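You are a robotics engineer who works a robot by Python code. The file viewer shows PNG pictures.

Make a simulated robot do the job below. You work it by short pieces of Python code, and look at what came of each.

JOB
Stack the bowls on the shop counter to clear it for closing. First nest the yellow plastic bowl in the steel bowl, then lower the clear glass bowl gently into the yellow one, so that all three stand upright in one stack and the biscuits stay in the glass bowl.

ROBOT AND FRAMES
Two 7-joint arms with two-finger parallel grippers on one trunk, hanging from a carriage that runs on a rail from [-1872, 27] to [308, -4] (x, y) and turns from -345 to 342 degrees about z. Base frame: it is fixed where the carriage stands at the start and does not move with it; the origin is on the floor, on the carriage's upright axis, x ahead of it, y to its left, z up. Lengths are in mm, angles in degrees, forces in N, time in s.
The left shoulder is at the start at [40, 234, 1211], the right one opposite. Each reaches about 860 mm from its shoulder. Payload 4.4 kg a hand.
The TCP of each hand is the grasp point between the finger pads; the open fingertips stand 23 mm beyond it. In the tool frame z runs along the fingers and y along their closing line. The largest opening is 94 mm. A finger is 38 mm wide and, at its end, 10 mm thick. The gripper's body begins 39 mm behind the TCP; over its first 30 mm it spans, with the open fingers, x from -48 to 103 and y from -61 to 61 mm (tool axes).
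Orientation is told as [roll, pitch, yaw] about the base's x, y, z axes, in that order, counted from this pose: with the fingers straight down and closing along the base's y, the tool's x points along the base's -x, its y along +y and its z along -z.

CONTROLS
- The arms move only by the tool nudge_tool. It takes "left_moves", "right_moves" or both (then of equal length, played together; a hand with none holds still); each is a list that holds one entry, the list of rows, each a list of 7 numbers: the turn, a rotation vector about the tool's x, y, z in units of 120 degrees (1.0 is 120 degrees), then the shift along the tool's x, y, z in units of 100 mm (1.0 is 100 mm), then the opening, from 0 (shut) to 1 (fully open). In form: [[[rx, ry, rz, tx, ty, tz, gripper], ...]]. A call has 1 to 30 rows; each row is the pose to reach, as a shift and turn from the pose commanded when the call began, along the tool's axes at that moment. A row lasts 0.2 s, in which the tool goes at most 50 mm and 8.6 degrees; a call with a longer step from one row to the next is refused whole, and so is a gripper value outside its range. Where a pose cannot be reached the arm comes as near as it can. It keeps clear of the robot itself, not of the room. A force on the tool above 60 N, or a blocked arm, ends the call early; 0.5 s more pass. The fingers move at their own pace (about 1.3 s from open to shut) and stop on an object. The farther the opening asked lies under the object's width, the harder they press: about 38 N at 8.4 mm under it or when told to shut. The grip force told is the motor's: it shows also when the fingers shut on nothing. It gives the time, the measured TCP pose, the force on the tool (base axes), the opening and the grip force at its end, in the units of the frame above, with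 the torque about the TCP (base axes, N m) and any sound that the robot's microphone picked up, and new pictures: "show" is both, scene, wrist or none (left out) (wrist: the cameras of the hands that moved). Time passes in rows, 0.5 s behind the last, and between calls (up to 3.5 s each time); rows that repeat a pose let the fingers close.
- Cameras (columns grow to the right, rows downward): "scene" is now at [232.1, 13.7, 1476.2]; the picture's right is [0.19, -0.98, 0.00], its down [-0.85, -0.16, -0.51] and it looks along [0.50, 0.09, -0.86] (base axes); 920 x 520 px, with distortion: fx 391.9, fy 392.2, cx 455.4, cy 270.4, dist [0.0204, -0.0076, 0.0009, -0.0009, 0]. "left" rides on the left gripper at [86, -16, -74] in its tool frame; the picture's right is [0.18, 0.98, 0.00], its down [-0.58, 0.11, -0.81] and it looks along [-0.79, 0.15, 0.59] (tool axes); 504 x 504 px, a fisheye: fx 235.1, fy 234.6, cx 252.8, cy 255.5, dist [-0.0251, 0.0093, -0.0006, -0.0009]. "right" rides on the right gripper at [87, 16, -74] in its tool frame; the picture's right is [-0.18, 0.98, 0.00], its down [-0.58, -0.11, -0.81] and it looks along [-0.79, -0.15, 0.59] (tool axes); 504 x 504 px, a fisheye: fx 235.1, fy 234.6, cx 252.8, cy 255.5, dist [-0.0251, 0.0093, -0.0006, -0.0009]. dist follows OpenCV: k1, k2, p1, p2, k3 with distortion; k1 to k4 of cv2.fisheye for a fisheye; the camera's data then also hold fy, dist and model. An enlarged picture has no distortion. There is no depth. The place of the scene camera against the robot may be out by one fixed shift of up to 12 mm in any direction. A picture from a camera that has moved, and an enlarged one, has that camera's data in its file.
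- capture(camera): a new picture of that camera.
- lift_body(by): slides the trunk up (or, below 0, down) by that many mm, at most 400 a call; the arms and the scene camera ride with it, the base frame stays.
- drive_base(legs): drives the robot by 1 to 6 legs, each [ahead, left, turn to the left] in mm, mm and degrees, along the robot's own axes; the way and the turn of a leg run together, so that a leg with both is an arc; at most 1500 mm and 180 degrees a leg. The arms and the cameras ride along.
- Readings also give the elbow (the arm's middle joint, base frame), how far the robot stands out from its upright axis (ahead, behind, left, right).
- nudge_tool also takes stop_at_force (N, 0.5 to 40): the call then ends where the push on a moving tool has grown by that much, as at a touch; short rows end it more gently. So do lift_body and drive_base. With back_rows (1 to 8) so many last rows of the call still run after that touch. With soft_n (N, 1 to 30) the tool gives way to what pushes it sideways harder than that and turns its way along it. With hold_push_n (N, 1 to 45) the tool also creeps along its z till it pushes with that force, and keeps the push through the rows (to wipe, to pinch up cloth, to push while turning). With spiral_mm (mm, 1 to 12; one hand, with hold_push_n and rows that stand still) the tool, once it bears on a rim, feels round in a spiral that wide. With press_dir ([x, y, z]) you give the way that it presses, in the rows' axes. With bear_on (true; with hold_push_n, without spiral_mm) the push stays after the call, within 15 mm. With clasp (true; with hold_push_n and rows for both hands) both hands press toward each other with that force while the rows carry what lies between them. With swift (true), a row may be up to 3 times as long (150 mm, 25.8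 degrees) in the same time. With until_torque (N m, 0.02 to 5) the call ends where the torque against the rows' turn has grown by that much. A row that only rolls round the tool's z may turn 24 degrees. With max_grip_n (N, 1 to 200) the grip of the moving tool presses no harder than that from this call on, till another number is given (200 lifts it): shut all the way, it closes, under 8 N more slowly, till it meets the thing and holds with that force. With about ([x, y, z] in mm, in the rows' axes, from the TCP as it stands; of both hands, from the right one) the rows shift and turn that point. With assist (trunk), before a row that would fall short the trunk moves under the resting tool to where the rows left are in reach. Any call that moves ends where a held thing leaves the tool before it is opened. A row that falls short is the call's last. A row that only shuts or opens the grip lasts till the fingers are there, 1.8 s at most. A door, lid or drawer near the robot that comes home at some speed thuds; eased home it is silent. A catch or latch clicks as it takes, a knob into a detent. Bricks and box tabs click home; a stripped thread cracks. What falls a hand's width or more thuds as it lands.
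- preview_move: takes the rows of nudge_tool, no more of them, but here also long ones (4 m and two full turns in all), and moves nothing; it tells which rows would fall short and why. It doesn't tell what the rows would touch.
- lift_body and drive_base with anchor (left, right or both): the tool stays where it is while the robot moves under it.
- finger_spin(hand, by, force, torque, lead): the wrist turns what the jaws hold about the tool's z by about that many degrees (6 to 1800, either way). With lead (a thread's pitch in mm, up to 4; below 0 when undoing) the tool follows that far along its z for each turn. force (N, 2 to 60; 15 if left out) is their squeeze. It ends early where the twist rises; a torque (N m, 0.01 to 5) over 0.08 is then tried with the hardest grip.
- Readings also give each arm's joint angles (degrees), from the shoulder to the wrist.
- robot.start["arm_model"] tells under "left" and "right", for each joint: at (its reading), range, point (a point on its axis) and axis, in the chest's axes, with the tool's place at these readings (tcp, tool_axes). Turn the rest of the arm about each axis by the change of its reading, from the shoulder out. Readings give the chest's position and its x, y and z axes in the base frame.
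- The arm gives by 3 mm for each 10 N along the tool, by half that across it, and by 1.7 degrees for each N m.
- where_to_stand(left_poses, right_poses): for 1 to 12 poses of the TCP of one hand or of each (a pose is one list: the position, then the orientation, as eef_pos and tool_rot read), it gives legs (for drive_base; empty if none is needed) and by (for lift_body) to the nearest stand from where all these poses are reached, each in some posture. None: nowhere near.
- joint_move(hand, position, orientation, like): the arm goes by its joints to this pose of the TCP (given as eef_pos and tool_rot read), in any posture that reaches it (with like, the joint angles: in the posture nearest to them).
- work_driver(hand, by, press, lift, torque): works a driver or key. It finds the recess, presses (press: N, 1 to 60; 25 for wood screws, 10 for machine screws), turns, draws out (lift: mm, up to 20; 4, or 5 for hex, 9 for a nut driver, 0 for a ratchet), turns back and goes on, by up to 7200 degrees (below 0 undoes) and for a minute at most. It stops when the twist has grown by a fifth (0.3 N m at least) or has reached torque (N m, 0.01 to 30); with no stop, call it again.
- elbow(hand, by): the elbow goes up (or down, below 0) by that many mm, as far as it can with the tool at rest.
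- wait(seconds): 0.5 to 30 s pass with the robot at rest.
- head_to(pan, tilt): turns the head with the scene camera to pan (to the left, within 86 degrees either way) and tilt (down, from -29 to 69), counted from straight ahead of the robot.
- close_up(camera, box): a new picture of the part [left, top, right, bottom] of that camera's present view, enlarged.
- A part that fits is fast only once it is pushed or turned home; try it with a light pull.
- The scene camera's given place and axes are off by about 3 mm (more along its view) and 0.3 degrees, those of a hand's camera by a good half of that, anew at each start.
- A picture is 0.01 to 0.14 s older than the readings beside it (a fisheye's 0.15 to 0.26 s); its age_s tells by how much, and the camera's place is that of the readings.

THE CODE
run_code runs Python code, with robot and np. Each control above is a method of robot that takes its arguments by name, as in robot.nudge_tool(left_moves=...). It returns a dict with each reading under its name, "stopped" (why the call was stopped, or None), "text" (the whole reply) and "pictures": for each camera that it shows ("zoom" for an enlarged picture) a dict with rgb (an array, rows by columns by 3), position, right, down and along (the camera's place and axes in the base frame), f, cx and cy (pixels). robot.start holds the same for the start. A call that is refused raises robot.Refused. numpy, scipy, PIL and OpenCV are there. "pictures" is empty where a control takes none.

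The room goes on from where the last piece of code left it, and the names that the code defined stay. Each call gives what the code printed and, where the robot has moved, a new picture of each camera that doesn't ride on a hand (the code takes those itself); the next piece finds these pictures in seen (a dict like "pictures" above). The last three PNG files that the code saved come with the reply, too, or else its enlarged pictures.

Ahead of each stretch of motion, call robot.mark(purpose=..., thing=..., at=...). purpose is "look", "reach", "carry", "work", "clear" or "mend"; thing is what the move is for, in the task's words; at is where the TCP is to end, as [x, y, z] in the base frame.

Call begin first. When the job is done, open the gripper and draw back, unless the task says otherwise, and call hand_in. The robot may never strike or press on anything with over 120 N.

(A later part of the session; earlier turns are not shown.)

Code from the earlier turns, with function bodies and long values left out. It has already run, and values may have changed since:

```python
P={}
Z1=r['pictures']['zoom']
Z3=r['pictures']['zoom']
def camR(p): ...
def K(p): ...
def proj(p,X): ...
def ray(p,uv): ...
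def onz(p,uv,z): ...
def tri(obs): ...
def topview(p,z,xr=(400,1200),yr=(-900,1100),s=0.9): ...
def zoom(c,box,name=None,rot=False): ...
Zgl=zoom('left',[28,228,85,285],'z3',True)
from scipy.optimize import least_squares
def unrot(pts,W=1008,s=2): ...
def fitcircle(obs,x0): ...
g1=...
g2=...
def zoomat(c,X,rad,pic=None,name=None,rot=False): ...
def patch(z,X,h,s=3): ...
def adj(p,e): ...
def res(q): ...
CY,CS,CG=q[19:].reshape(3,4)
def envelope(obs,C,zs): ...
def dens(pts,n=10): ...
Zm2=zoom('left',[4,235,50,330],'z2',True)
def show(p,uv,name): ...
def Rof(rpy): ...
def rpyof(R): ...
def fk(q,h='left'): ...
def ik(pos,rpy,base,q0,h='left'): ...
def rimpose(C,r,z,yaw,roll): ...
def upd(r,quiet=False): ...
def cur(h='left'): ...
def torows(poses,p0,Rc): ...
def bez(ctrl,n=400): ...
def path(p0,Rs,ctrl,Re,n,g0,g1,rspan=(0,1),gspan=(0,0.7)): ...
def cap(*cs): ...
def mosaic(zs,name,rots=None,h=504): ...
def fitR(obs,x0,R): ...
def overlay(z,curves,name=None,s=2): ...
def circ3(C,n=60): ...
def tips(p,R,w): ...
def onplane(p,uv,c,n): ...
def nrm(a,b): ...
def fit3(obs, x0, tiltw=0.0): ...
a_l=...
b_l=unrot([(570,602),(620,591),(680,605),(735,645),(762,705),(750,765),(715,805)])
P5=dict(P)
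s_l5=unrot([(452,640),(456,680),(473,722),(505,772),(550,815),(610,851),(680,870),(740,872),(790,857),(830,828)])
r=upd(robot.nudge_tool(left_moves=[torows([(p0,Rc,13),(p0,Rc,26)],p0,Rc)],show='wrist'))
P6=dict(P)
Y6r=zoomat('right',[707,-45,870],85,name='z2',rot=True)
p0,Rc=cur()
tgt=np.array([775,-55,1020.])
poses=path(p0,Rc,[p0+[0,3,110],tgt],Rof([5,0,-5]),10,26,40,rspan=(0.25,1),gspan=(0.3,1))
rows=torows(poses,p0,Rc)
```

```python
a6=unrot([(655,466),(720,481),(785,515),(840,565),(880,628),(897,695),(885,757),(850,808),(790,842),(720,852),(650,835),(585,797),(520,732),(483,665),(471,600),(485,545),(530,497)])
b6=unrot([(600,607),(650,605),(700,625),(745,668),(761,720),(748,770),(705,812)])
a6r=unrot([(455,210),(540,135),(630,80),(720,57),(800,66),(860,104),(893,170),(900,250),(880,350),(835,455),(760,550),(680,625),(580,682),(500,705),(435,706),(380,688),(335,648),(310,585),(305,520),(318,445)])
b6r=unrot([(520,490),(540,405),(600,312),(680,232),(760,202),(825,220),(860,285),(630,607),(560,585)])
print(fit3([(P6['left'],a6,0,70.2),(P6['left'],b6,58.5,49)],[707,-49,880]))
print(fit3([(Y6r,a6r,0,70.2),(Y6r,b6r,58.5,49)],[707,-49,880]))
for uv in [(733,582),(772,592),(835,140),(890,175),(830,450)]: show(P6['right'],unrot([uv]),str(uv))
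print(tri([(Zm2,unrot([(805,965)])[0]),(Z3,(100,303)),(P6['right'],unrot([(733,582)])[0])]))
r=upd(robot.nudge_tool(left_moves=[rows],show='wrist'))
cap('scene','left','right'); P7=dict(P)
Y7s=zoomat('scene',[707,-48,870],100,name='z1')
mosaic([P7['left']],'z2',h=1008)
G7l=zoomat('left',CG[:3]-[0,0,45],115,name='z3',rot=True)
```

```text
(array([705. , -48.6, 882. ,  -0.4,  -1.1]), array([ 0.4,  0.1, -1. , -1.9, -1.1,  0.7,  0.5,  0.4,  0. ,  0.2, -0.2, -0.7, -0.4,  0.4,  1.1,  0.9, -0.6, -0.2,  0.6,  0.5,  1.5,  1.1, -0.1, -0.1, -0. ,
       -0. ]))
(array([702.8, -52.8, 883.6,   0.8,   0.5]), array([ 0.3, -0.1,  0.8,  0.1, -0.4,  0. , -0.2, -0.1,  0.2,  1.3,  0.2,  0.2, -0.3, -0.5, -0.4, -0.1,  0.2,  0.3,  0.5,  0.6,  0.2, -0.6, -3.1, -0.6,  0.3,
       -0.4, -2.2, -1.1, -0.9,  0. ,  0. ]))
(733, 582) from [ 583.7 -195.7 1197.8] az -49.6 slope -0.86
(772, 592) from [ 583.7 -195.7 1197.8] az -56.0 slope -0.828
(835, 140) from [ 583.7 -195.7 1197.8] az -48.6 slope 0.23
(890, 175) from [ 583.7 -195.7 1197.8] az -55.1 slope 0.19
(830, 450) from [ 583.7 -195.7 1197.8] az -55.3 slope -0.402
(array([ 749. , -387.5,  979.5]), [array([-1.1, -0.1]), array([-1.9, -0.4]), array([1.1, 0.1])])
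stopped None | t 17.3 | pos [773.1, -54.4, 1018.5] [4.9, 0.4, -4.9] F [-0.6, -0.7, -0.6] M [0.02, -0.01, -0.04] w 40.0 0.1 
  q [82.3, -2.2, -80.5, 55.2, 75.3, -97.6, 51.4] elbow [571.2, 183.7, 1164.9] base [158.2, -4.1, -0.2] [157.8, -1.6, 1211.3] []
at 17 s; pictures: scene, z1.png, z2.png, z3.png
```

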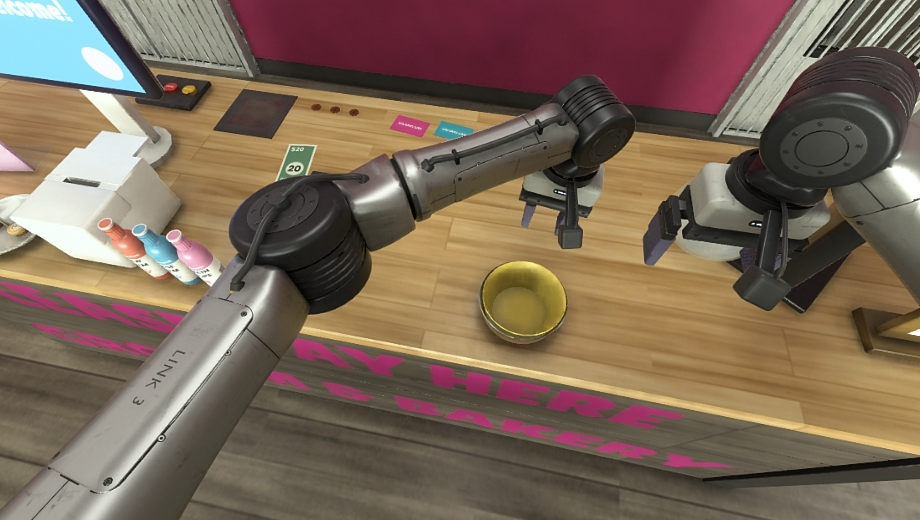

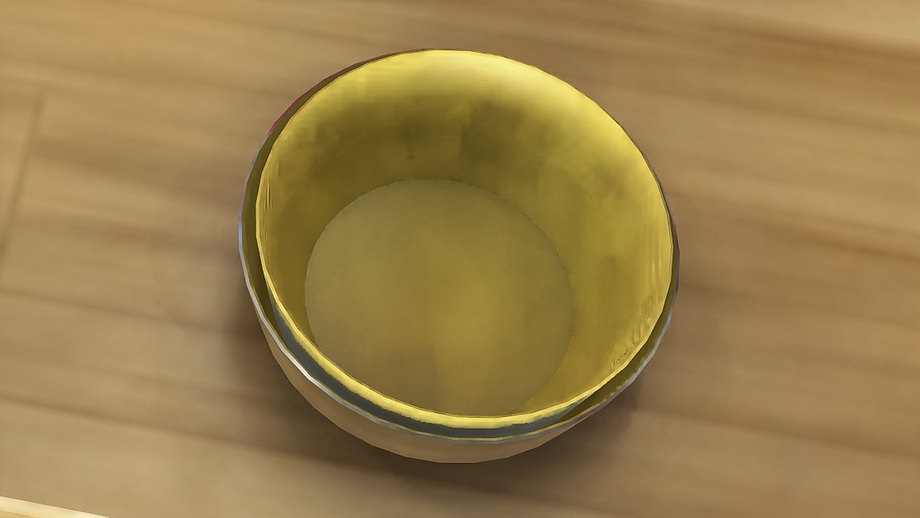

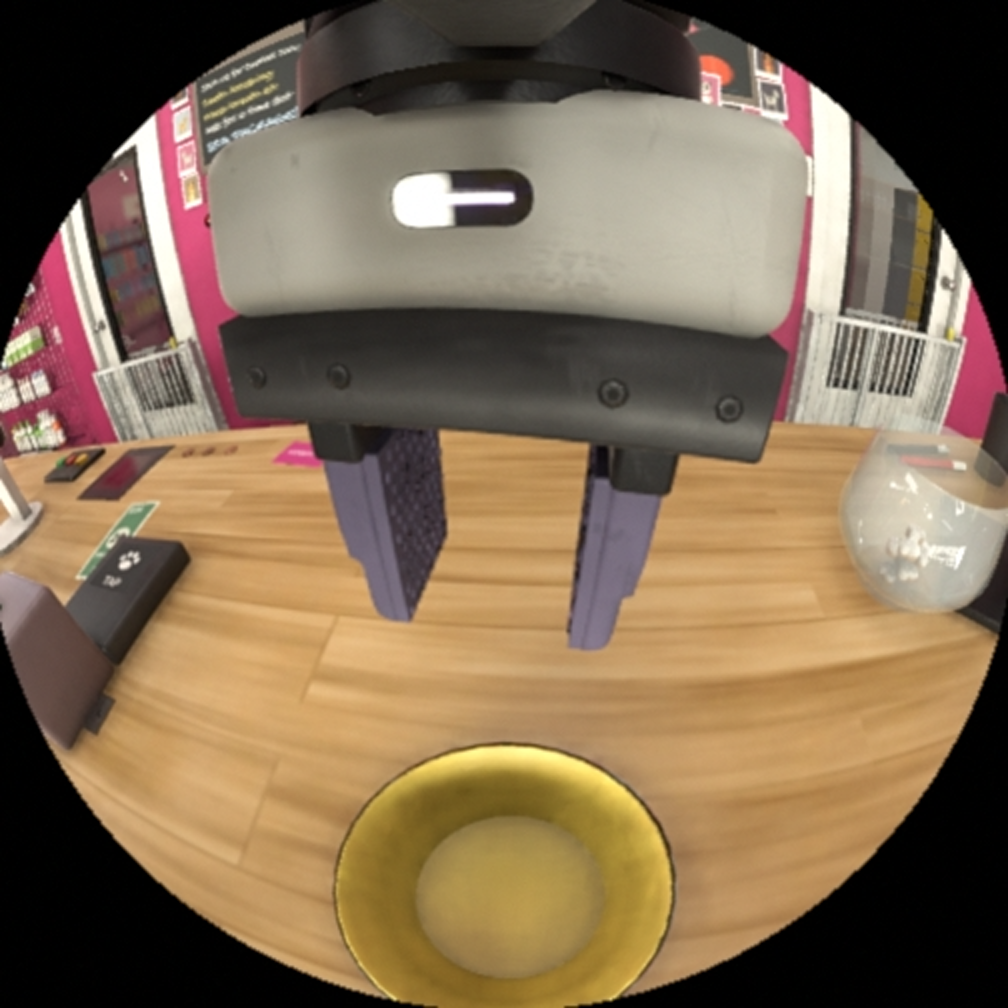

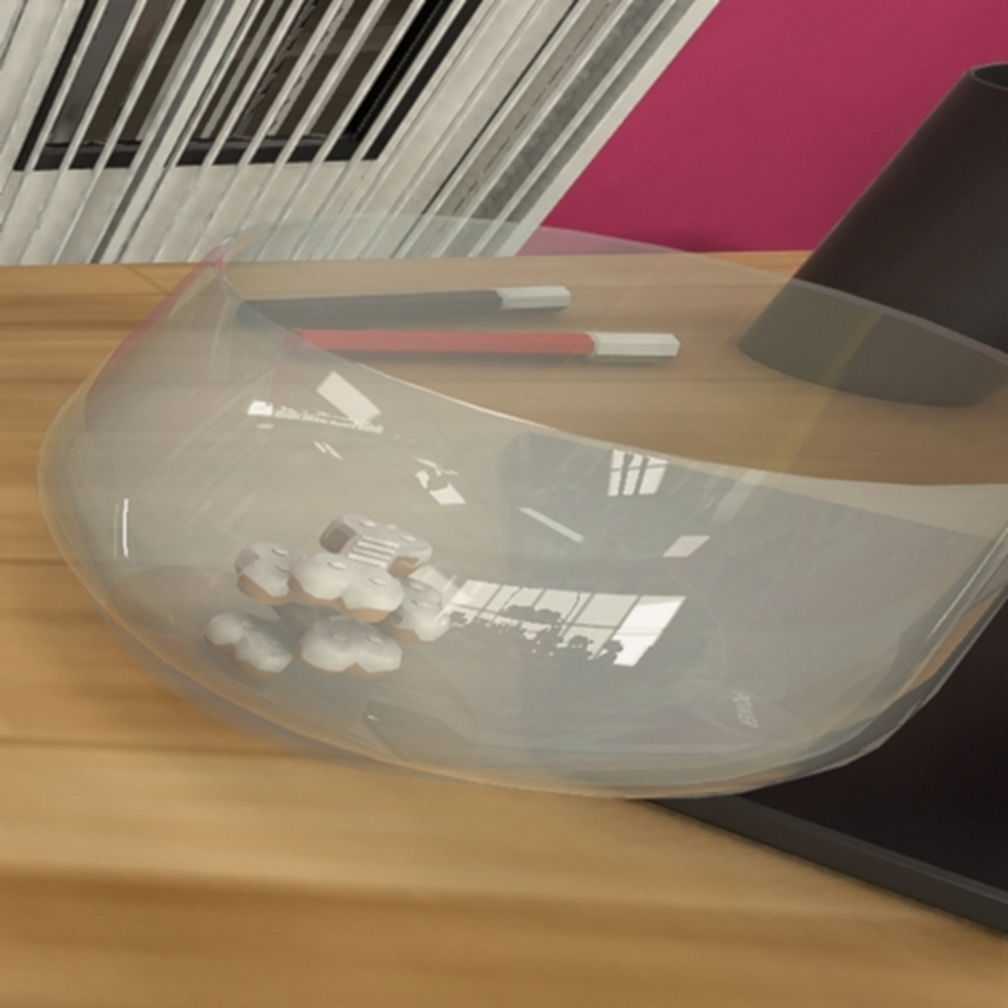

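```python
g7=unrot([(218,258),(240,232),(300,217),(400,212),(500,220),(600,236),(700,256),(800,281),(900,315),(1000,358),(225,285),(270,322),(360,365),(460,402),(560,433),(680,460),(800,477),(900,485),(1000,486)])
print(fitcircle([(Z1,g1),(Zgl,g2),(G7l,g7)],CG)); print(fitcircle([(Zgl,g2),(G7l,g7)],CG))
a7=unrot([(508,745),(430,760),(370,803),(338,880),(345,935),(385,990),(580,760),(640,803),(672,875),(663,935),(625,988)])
b7=unrot([(510,815),(445,838),(416,895),(440,950),(510,978),(578,950),(603,895),(578,840)])
print(fit3([(P7['left'],a7,0,70.2),(P7['left'],b7,58.5,49)],[707,-49,880]))
robot.mark(purpose='reach',thing='clear glass bowl',at=[934,-317,936])
r=upd(robot.drive_base(legs=[[24.7,4.5,-22],[97,59.2,-20]],anchor='left'))
print(r['text'])
cap('scene','left','right'); P8=dict(P)
G8s=zoomat('scene',CG[:3]-[0,0,55],160,name='z1')
```

```text
(array([ 938.4, -392.8,  944. ,   70.5]), array([ 3.5,  6.6,  7.6,  6.4,  5.2,  2.1, -0.9, -2.6,  1.5, -0.5, -3.5, -6. , -8. , -9.3,  0.2, -2.2, -3.4, -0.2,  1.2, -4. , -4.2, -1.2, -2. ,  1.5,  3.5,
        1. ,  1.9,  0.4, -4.3, -3.4, -2.4,  0.4,  0.8, -0.2,  0.2,  0.9,  0.3,  0.8, -3.6, -3.1, -2.9, -1.4,  0.9,  2. ,  2. ,  2.3,  3.4]))
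(array([ 928. , -383.6,  948.7,   68.2]), array([ 1.5, -0.9, -2.2,  0.8,  2. , -3.3, -3.5, -0.6, -1.3,  2.3,  4.4,  2.1,  3.1,  1.7, -2. , -0.8,  0.1,  2.3,  2.2,  0.6,  0.3,  0.4, -0.8, -0.9, -1.8,
       -2. , -2.6, -1.9, -0.2,  0.4,  0. ,  0.1,  0.9]))
(array([704.8, -50.3, 880.8,  -0.4,  -1.1]), array([ 0.1,  0.2,  0.2, -0.2,  0.4, -0.1, -0.1, -0.1,  0.3,  0.2, -0. ,  0.1, -0.2, -0.4, -0.5,  0.6, -0.4, -0.4, -0.2, -0. , -0. ]))
stopped None | t 24.2 | pos [774.4, -56.9, 1017.8] [4.9, 0.2, -5.1] F [0.7, -0.4, 0.6] M [0.01, -0.04, 0.02] w 40.0 0.0 
  q [70.6, 62.4, -73.1, 128.7, 84.1, -100.1, 102.0] elbow [836.6, 251.5, 1153.1] base [296.2, -4.1, -42.4] [295.3, -4.6, 1211.5] []
time_s: 24.2
left_eef_pos: [774.4, -56.9, 1017.8]
left_tool_rot: [4.9, 0.2, -5.1]
left_ft_force: [0.7, -0.4, 0.6]
left_moment: [0.01, -0.04, 0.02]
left_grip_width: 40.0
left_grasp_force: 0.0
left_joint angles: [70.6, 62.4, -73.1, 128.7, 84.1, -100.1, 102.0]
left_elbow: [836.6, 251.5, 1153.1]
right_eef_pos: [535.6, -502.5, 1123.8]
right_tool_rot: [-0.1, 0.0, -42.3]
right_ft_force: [-0.6, -0.1, -0.3]
right_moment: [0.04, -0.02, 0.0]
right_grip_width: 94.1
right_grasp_force: 0.1
right_joint angles: [75.4, 39.4, -57.4, 104.8, 84.3, -115.1, 60.9]
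right_elbow: [245.4, -568.7, 1152.4]
trunk travel left (down, up): [-349.0, 421.0]
robot x, y, heading: [296.2, -4.1, -42.4]
stands out: [564.0, 94.0, 624.0, 533.0]
chest position: [295.3, -4.6, 1211.5]
chest axes: [[0.741, -0.6715, 0.0003], [0.6715, 0.741, -0.0003], [0.0, 0.0005, 1.0]]
head pan, tilt: [10.7, 59.4]
at 24 s; pictures: scene, z1.png
```

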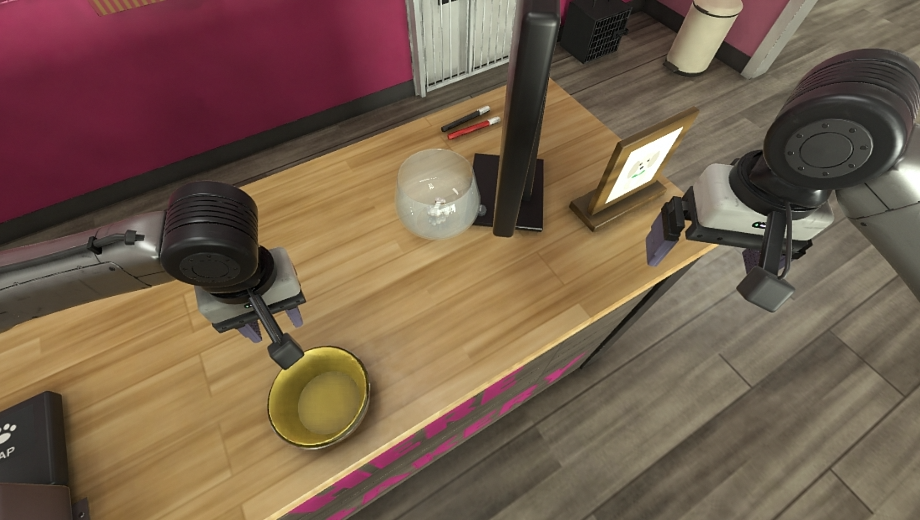

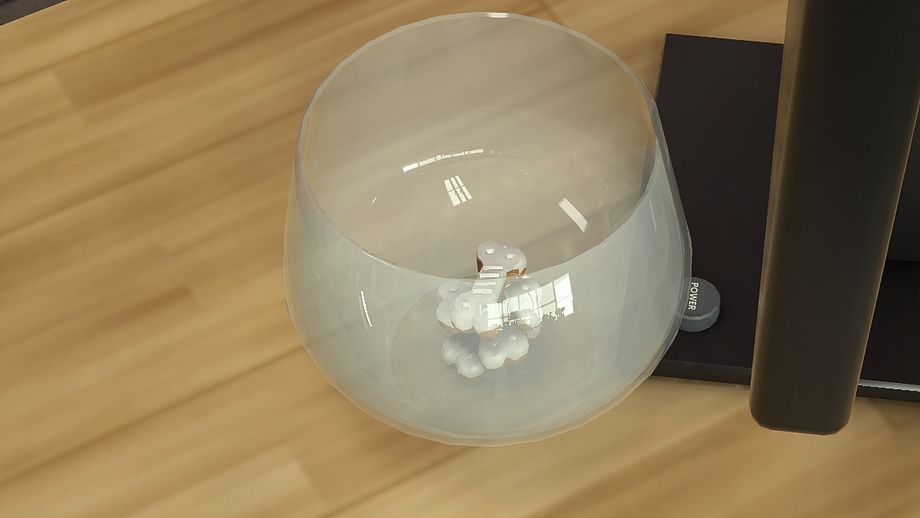

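```python
g8o=[(297,170),(301,125),(320,87),(360,50),(420,22),(485,12),(550,21),(610,52),(650,97),(665,150)]
g8i=[(303,180),(335,228),(385,263),(450,278),(540,272),(600,245),(640,200),(656,150),(490,18),(307,130)]
g7o=g7[:10]; g7i=g7[10:]; g2o=g2[:8]; g2i=g2[8:]; g1o=g1[2:8]; g1i=g1[:2]+g1[8:]
def fitglass(obs,x0):
    def res(q):
        out=[]
        for p,uv,k in obs:
            X=onz(p,uv,q[2]); out+=list(np.hypot(X[:,0]-q[0],X[:,1]-q[1])-q[3+k])
        return out
    s=least_squares(res,x0,loss='soft_l1'); return s.x,np.round(s.fun,1)
print(fitglass([(G8s,g8o,0),(G8s,g8i,1),(G7l,g7o,0),(G7l,g7i,1),(Zgl,g2o,0),(Zgl,g2i,1)],[934,-387,947,70,67]))
print(fitglass([(G7l,g7o,0),(G7l,g7i,1),(Zgl,g2o,0),(Zgl,g2i,1)],[934,-387,947,70,67]))
CG2=fitglass([(G8s,g8o,0),(G8s,g8i,1),(G7l,g7o,0),(G7l,g7i,1),(Zgl,g2o,0),(Zgl,g2i,1)],[934,-387,947,70,67])[0]
zs=np.arange(815,955,8.)
print(zs);print(envelope([(G8s,dens([(299,140),(291,190),(285,230),(282,270),(288,310),(305,350),(335,388),(380,420),(440,441),(490,446)])),(G8s,dens([(662,125),(675,175),(688,225),(692,270),(687,310),(668,355),(635,393),(590,423),(540,441),(490,446)]))],CG2,zs))
pG,rG=rimpose(CG2,70,CG2[2]-13,-8,12.5); zG=Rof(rG)[:,2]; preG=pG-zG*62
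p0,Rc=cur()
poses=path(p0,Rc,[np.r_[preG[:2]+[-15,70],1045],preG-zG*45,preG],Rof(rG),14,40,40,rspan=(0,0.8))
print(pG,np.array([p for p,_,_ in poses]))
rows=torows(poses,p0,Rc)
CYn=np.array([705,-49.8,881.5])
pP,rP=rimpose(CYn,70,pG[2]+40,-50,12.5)
more=[(pG,Rof(rG),40),(pG+[0,0,50],Rof(rG),0),(np.array([880,-170,1045.]),Rof([12.5,0,-28]),0),(pP+[0,0,60],Rof(rP),0),(pP,Rof(rP),0),(pP+[0,0,90],Rof(rP),0)]
print(robot.preview_move(left_moves=[torows(poses+more,p0,Rc)])['text'])
```

```text
(array([ 934.5, -389.9,  945.2,   70.5,   69. ]), array([ 0.9,  0.4,  0.3,  0.1,  0.6,  1.3,  1.1, -0.3, -0.5,  0.4,  1.1, -0.1,  0.2, -0.9, -0.4, -0.3, -1.5, -1.5, -0.6, -0.9, -4. , -2.6, -1.3,  1.5,  1.8,
        0.5,  0.5,  0.9, -0.2, -0.2, -2.3, -2.4, -2.8, -1.7,  0.3,  1.2,  1.1,  1.5,  2.6, -0.1, -1.8, -2.7,  0.7,  1.9, -4. , -4.8, -2.1, -1.7,  1.5,  3.4,
        1. ,  2.3,  1.3]))
(array([ 932.5, -388.2,  947.1,   67.7,   70.9]), array([-0.9, -0.4, -0.1,  1.8,  1.6,  0. , -0.1,  0.4, -0.5, -0. , -3.3, -2.9, -3. , -2. , -0.1,  0.5,  0. , -0.1,  0.5,  3.3,  0. , -2. ,  0.4,  1.4, -3.7,
       -3.3,  0.2, -3.3,  1.1,  3.6,  1.4,  2.3,  0.6]))
[815. 823. 831. 839. 847. 855. 863. 871. 879. 887. 895. 903. 911. 919. 927. 935. 943. 951.]
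[[51.  56.5 62.  67.5 73.  78.1 82.7 84.8 85.1 83.9 82.4 80.5 78.7 76.8 74.9 72.9 71.  69.5]
 [50.9 56.5 62.1 67.7 73.4 79.  83.5 84.8 84.5 83.6 82.  80.2 78.4 76.6 74.7 72.9 71.1 69.7]]
[ 944.2 -320.6  932.2] [[ 777.   -60.4 1018.3]
 [ 784.5  -70.7 1019.6]
 [ 796.5  -87.3 1021.7]
 [ 812.3 -109.6 1024.3]
 [ 830.9 -136.6 1027.1]
 [ 851.1 -167.  1029.9]
 [ 871.6 -199.6 1032.2]
 [ 891.3 -232.7 1033.4]
 [ 909.1 -264.8 1032.8]
 [ 923.8 -294.  1029.6]
 [ 934.6 -318.  1022.4]
 [ 940.6 -332.4 1009.4]
 [ 942.2 -334.5  997. ]
 [ 942.3 -333.9  992.8]]
every row is in reach
at 24 s; pictures: scene
```

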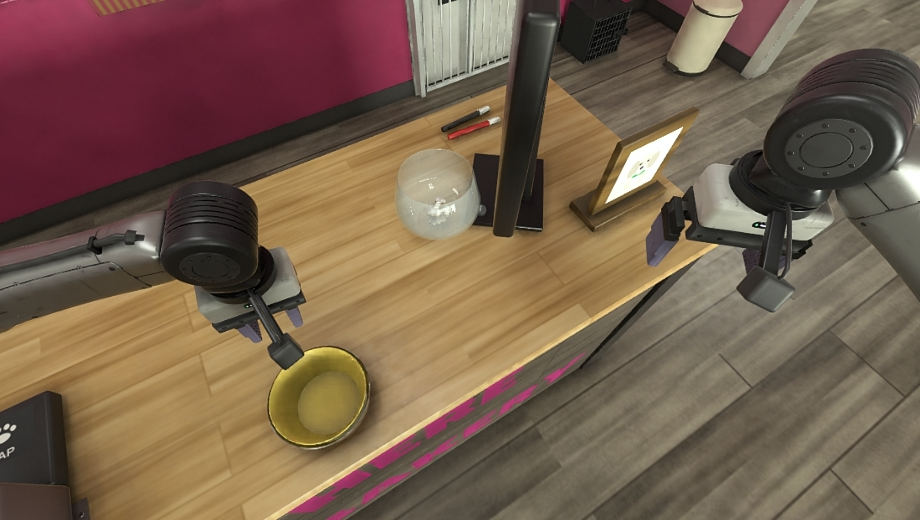

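```python
poses=path(p0,Rc,[np.r_[preG[:2]+[-15,60],1020],preG-zG*32,preG],Rof(rG),14,40,40,rspan=(0,0.8))
r=upd(robot.nudge_tool(left_moves=[torows(poses,p0,Rc)],show='wrist'))
cap('scene','left','right'); P9=dict(P)
G9s=zoomat('scene',CG[:3]+[0,20,-20],170,name='z1')
mosaic([P9['left']],'z2',h=1008)
G9l=zoomat('left',CG2[:3],85,name='z3',rot=True)
```

```text
stopped None | t 27.6 | pos [941.3, -333.1, 994.3] [12.4, 0.0, -7.9] F [0.1, 0.3, 0.8] M [0.0, 0.0, 0.02] w 40.0 0.1 
  q [82.8, 10.3, -82.8, 35.7, 74.7, -98.5, 59.1] elbow [785.2, -79.2, 1166.3] base [296.3, -4.1, -42.4] [295.9, -4.8, 1212.1] []
at 28 s; pictures: scene, z1.png, z2.png, z3.png
```

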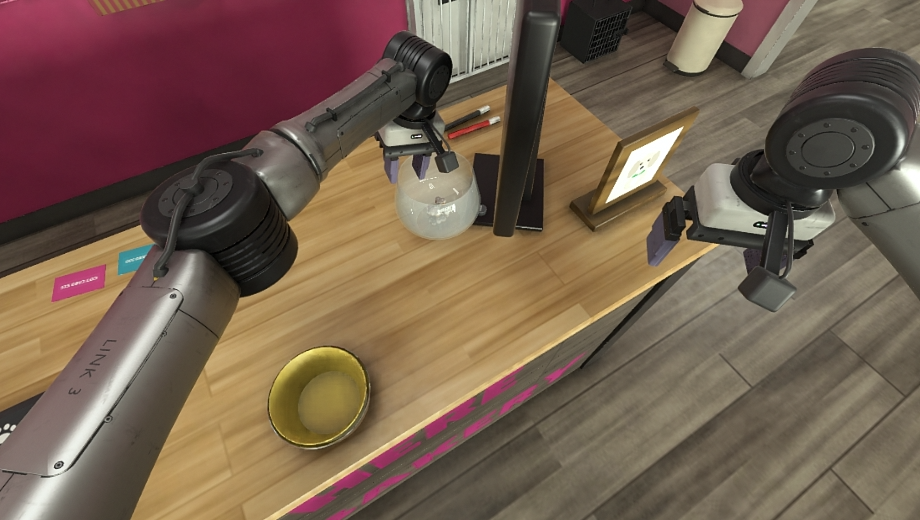

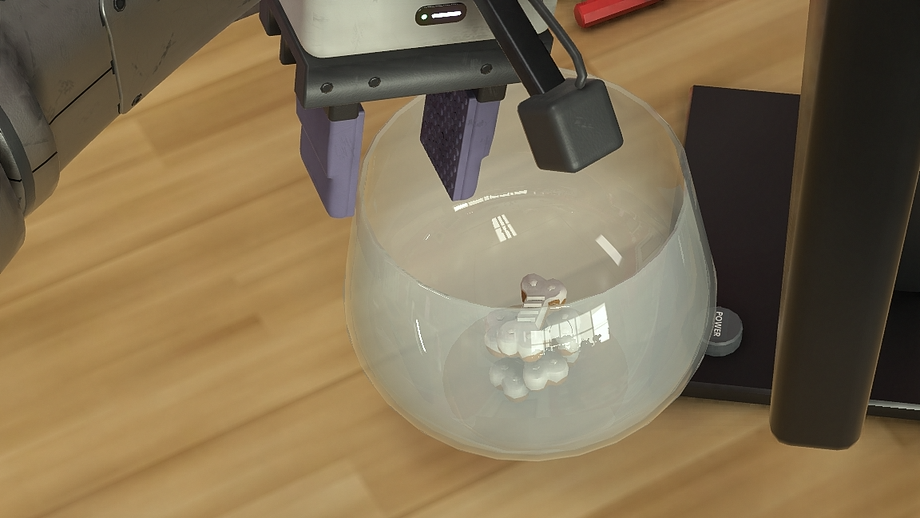

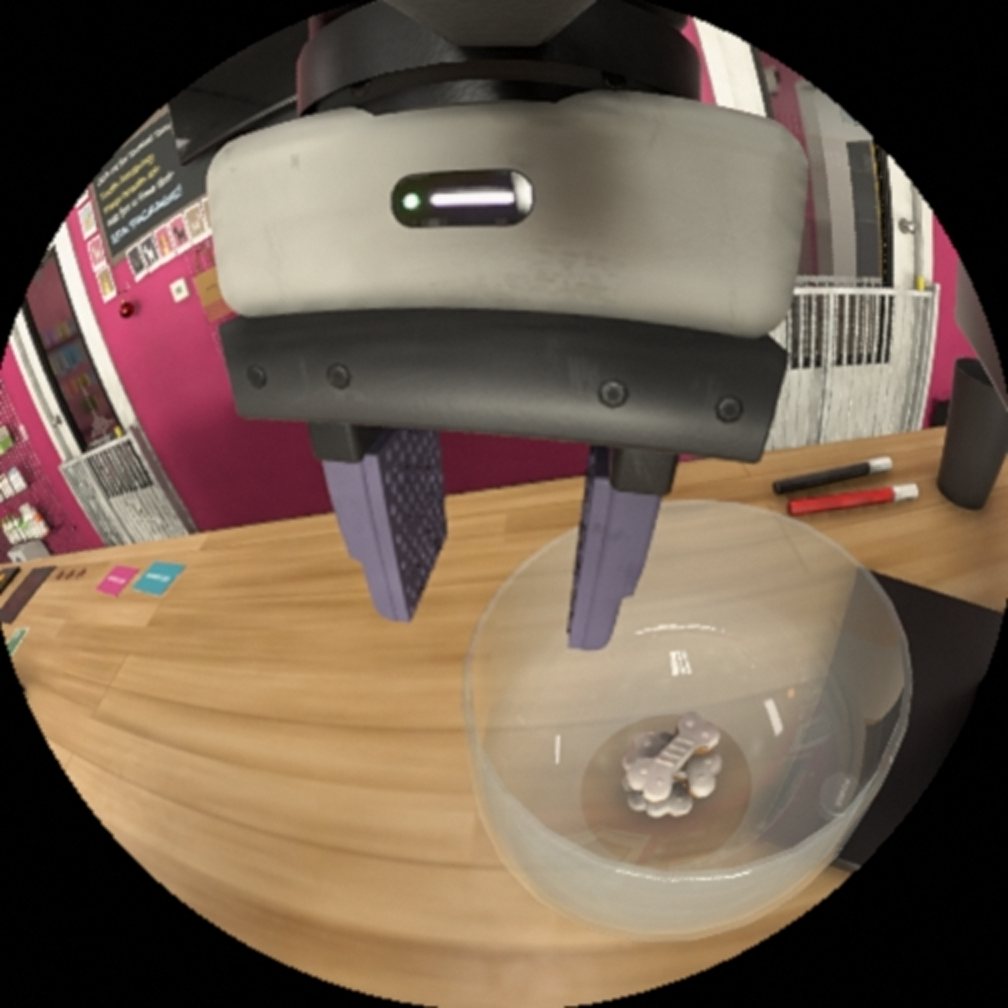

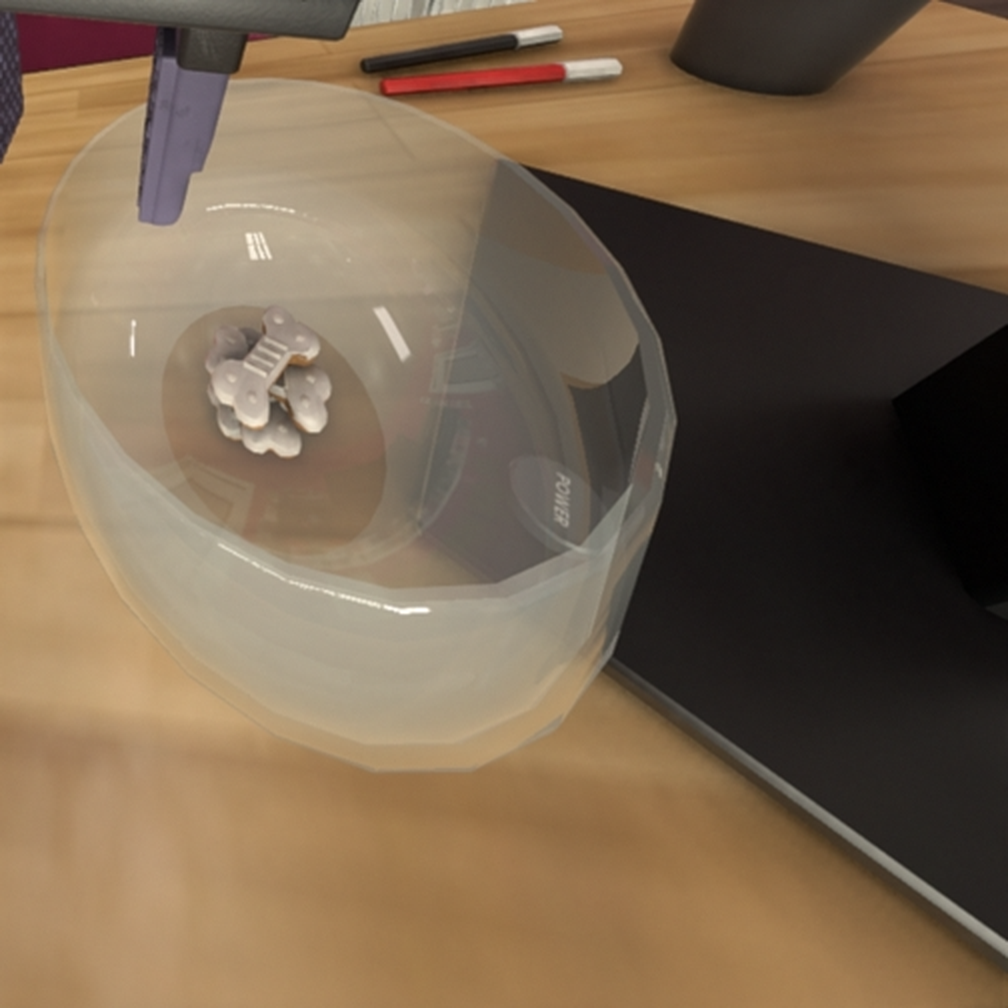

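```python
g9o=unrot([(37,270),(45,210),(75,157),(135,107),(240,79),(300,80),(370,94),(450,125),(520,164),(570,207),(620,268),(660,340),(677,422)])
g9i=unrot([(47,280),(55,335),(90,405),(150,475),(225,535),(300,570),(380,587),(495,583),(575,550),(630,488),(648,412),(638,335)])
print(fitglass([(G9l,g9o,0),(G9l,g9i,1),(G8s,g8o,0),(G8s,g8i,1)],[934,-387,947,70,67]))
print(fitglass([(G9l,g9o,0),(G9l,g9i,1),(G7l,g7o,0),(G7l,g7i,1)],[934,-387,947,70,67]))
print(fit3([(G9l,g9o,0,70.3),(G9l,g9i,0,68)],[934,-389,946]))
gb=unrot([(162,405),(178,340),(220,309),(330,345),(372,405),(386,475),(370,535),(320,563),(180,465)])
print(fitR([(G9l,gb)],[934,-389,820],42))
X=onz(G9l,gb,818.5); 
print(least_squares(lambda q:np.hypot(X[:,0]-q[0],X[:,1]-q[1])-q[2],[934,-389,42]).x)
p0,Rc=cur(); print('cam in tool',Rc.T@(P9['left']['position']-p0))
```

```text
(array([ 929.7, -382.2,  951.2,   68.3,   65.5]), array([ 0.7,  1.4,  1. ,  1.1, -0.1, -0.7, -1.5, -1.9, -1. , -1.3, -1.7, -1.3, -1.1,  0.7,  1.3,  0.7,  0.3,  0.6,  0.3, -0.3, -0.7, -0.8, -1.1, -1.4, -1.3,
       -2.4, -2.3, -1.2,  0.2,  2.7,  5.1,  6.3,  5.9,  5.9,  6.2, -1.1, -2.2, -1.2, -1. ,  1.8,  3.8,  4.3,  5.6,  4.7, -2.3]))
(array([ 930.1, -381.8,  948.5,   69.8,   65.9]), array([-0.4,  0.8,  1.1,  2.1,  1.7,  1.4,  0.5, -0. ,  0.6, -0.1, -0.8, -0.8, -1.1,  0.5,  0.8,  0.1, -0.4, -0.1, -0.3, -0.7, -0.8, -0.7, -0.5, -0.4,  0.1,
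       -6.2, -4.8, -3.4, -0.3,  0.4, -0.4, -0. ,  0.7, -0.1,  0.2, -2. , -1.7, -1.7, -0.2,  2.1,  3.3,  3.5,  4.1,  5.4]))
(array([ 932.9, -382.1,  947.6,    0.2,   -0.3]), array([-0.2,  0.3, -0.1,  0.3,  0. ,  0. , -0.4, -0.4,  0.7,  0.3, -0. ,  0.3,  0.4, -0.7,  0.2, -0. , -0.1,  0.5,  0.4, -0. , -0.2, -0.2, -0.3, -0.5, -0.3,
        0. , -0. ]))
(array([ 925.3, -379.5,  834.4]), array([-0.2,  0.2,  0.7, -0.1, -0.6, -0.5,  0.8,  0.8, -1.1]))
[ 930.5 -381.5   44.9]
cam in tool [ 85.7 -16.2 -72.8]
at 28 s; pictures: none, as the robot has not moved
```

```python
CG3=np.array([932.5,-382,947.6,70.3])
F9s=zoomat('scene',[935,-360,955],95)
overlay(F9s,[(tips(p0,Rc,40),(255,0,0)),(circ3(CG3),(0,0,255))],'z1')
F9l=zoom('left',[180,120,340,280])
overlay(F9l,[(tips(p0,Rc,40),(255,0,0)),(circ3(CG3),(0,0,255))],'z2')
```

```text
at 28 s; pictures: z1.png, z2.png
```

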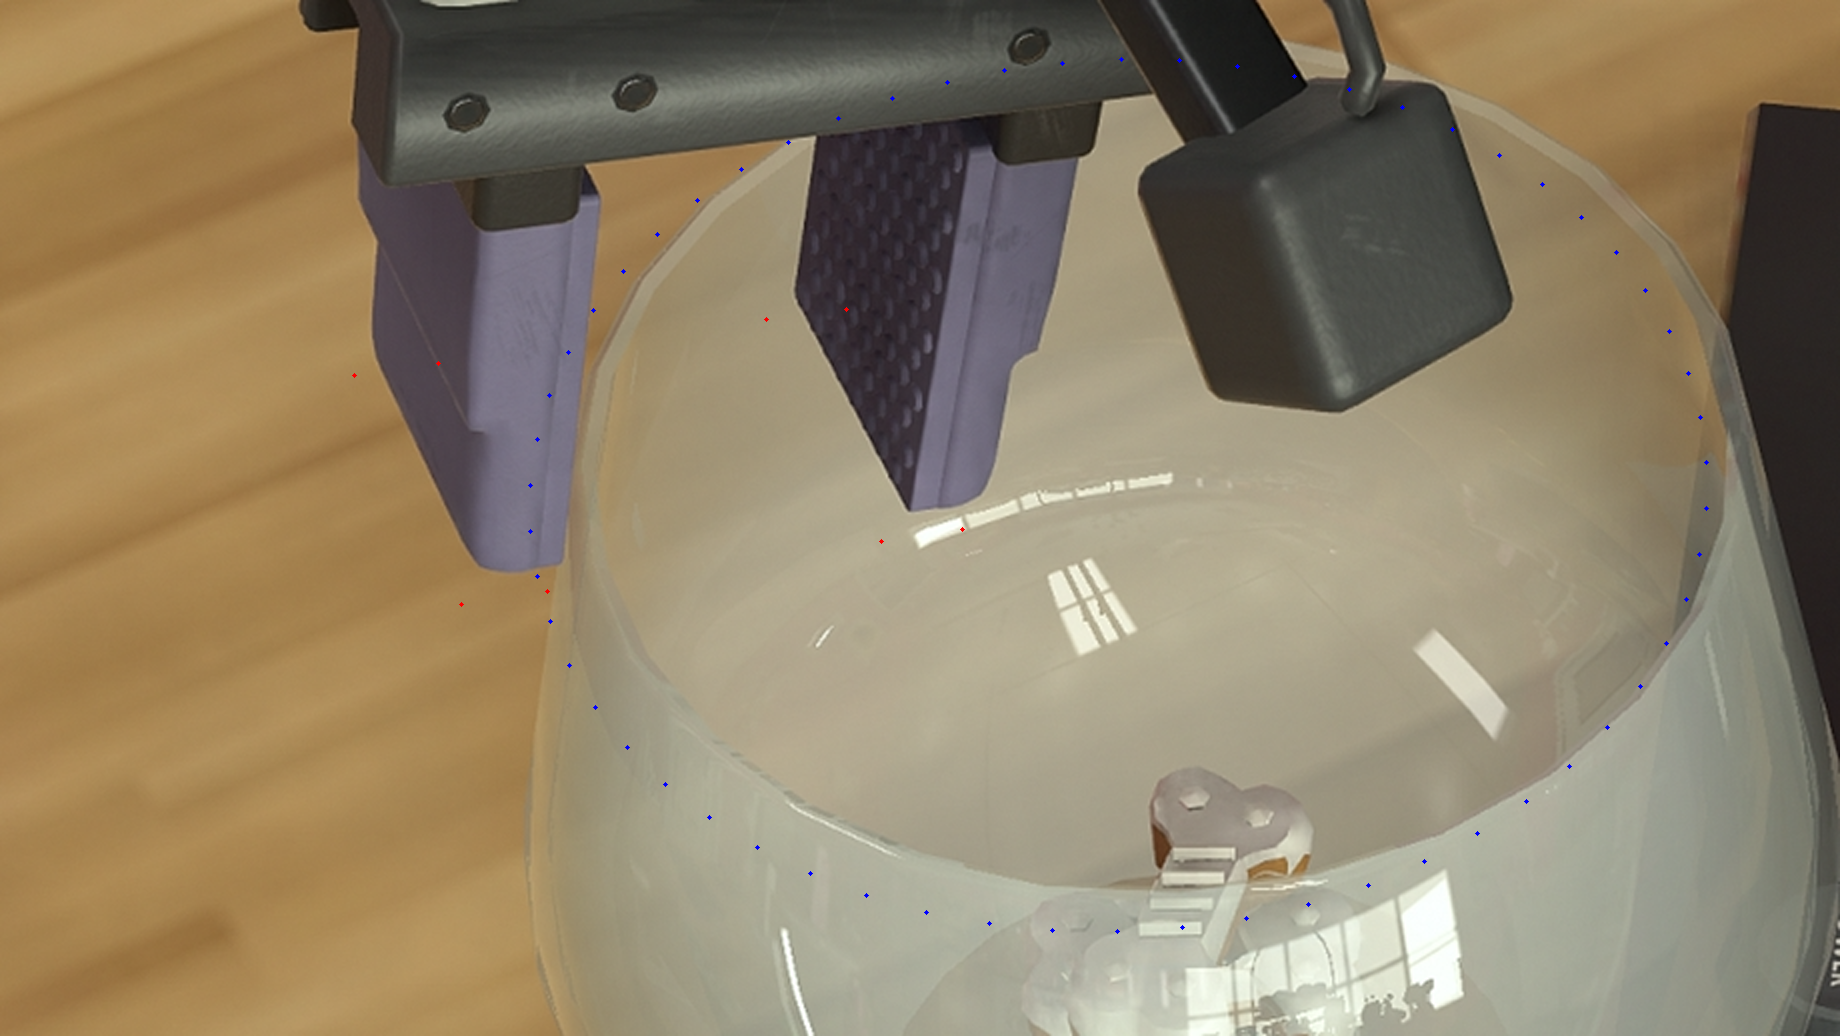

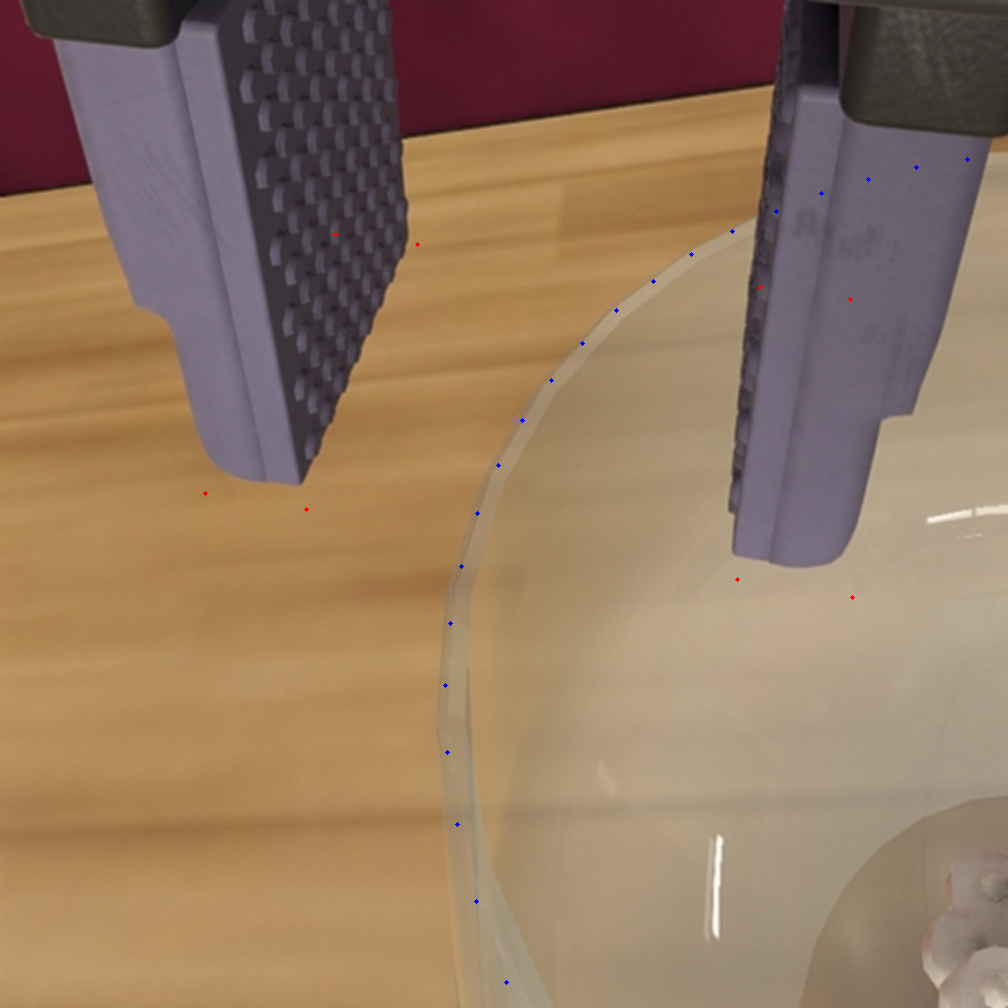

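```python
CG3=np.array([932.2,-382.6,947.2,70.3])
pG,rG=rimpose(CG3,70.6,931.5,-8,12.7); zG=Rof(rG)[:,2]
robot.mark(purpose='reach',thing='clear glass bowl',at=[float(x) for x in pG])
p0,Rc=cur()
poses=path(p0,Rc,[pG-zG*45,pG-zG*30,pG],Rof(rG),8,40,22,rspan=(0,0.5),gspan=(0.4,1))
poses+= [(pG,Rof(rG),15),(pG,Rof(rG),0)]
print(pG)
r=upd(robot.nudge_tool(left_moves=[torows(poses,p0,Rc)],show='wrist'))
print(r['text'][-300:])
cap('scene','left'); P10=dict(P)
G10s=zoomat('scene',CG[:3]+[0,20,-20],170,name='z1')
mosaic([P10['left']],'z2',h=1008)
```

```text
[ 942.  -312.7  931.5]
stopped None | t 30.8 | pos [943.6, -312.5, 930.5] [12.9, -0.2, -8.3] F [-0.1, -0.6, 0.4] M [-0.04, 0.04, 0.01] w 4.2 38.1 
  q [78.0, 13.6, -85.3, 39.7, 74.6, -93.4, 60.3] elbow [790.5, -61.6, 1137.0] base [296.3, -4.1, -42.4] [295.6, -4.9, 1212.0] [('left_mean force', [-0.59, -0.47, -0.05]), ('right_mean force', [-0.05, -0.19, -0.06])]
230.0, -110.0]
trunk travel left (down, up): [-349.0, 421.0]
robot x, y, heading: [296.3, -4.1, -42.4]
stands out: [762.0, 94.0, 362.0, 534.0]
chest position: [295.6, -4.9, 1212.0]
chest axes: [[0.7409, -0.6716, -0.0001], [0.6716, 0.7409, -0.0002], [0.0002, 0.0001, 1.0]]
head pan, tilt: [10.7, 59.4]
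at 31 s; pictures: scene, z1.png, z2.png
```

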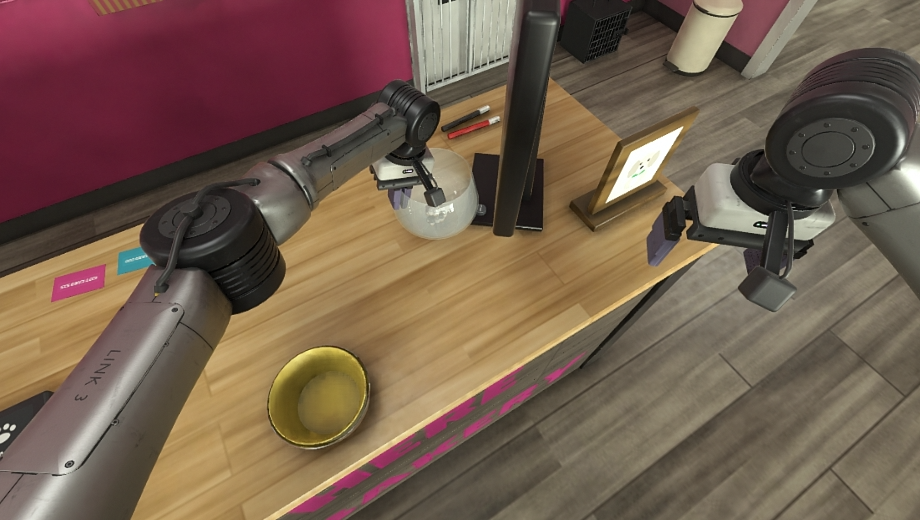

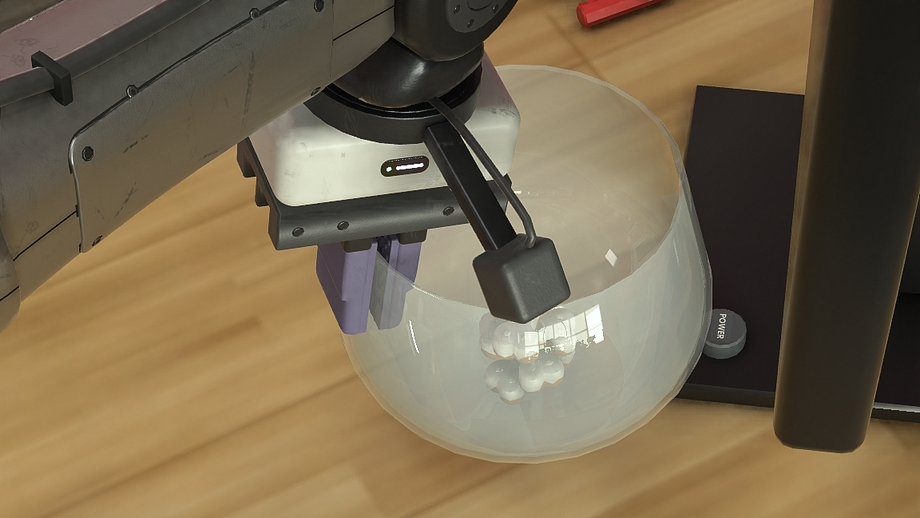

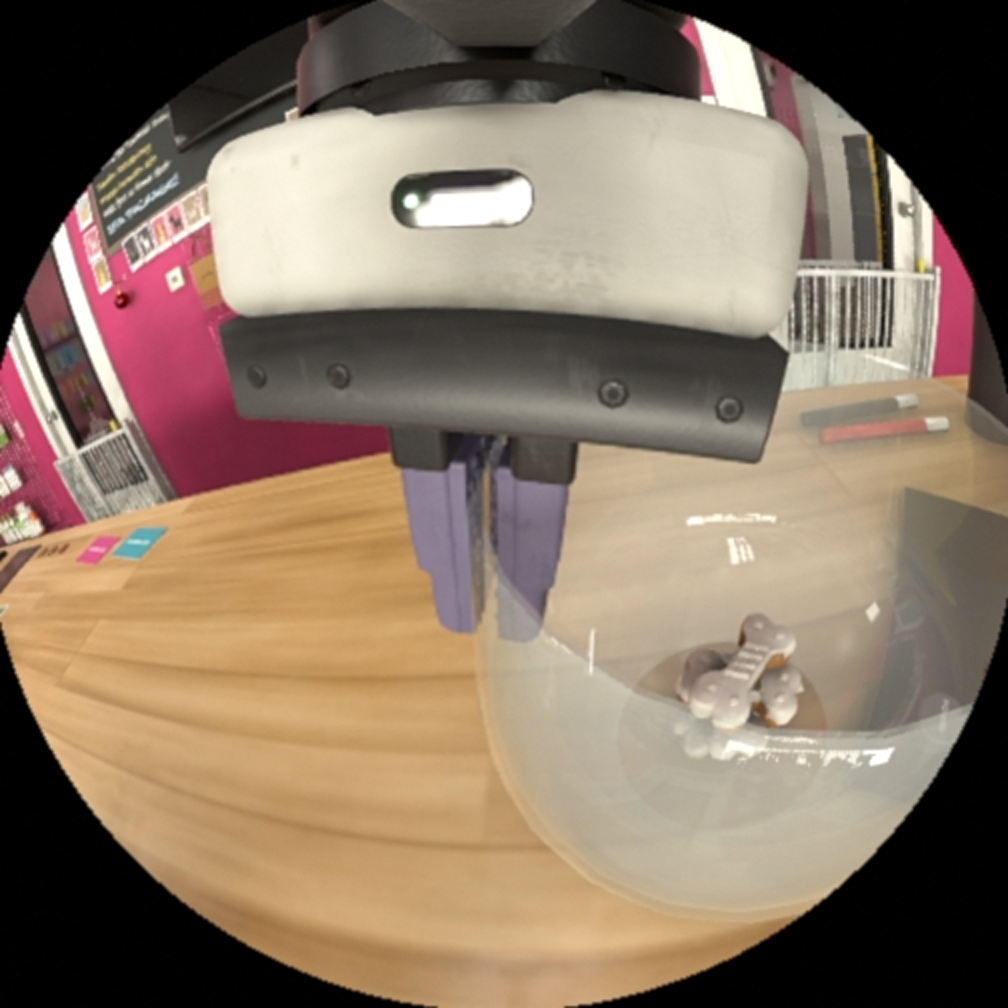

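```python
robot.mark(purpose='carry',thing='clear glass bowl',at=[758,-5,971])
p0,Rc=cur(); pgG,RgG=p0.copy(),Rc.copy()
poses=path(p0,Rc,[p0+[0,0,25],p0+[0,12,45]],Rc,6,0,0)
r=upd(robot.nudge_tool(left_moves=[torows(poses,p0,Rc)],show='wrist'))
cap('scene','left'); P11=dict(P)
G11s=zoomat('scene',CG[:3]+[0,25,10],170,name='z1')
mosaic([P11['left']],'z2',h=1008)
```

```text
stopped None | t 32.5 | pos [943.8, -300.5, 975.7] [13.3, 0.3, -7.9] F [-0.3, -0.1, -3.9] M [0.32, -0.03, -0.02] w 4.2 37.7 
  q [80.8, 17.6, -83.5, 47.2, 75.3, -98.7, 63.3] elbow [807.0, -36.5, 1157.8] base [296.2, -4.1, -42.4] [295.4, -4.6, 1212.0] []
at 32 s; pictures: scene, z1.png, z2.png
```

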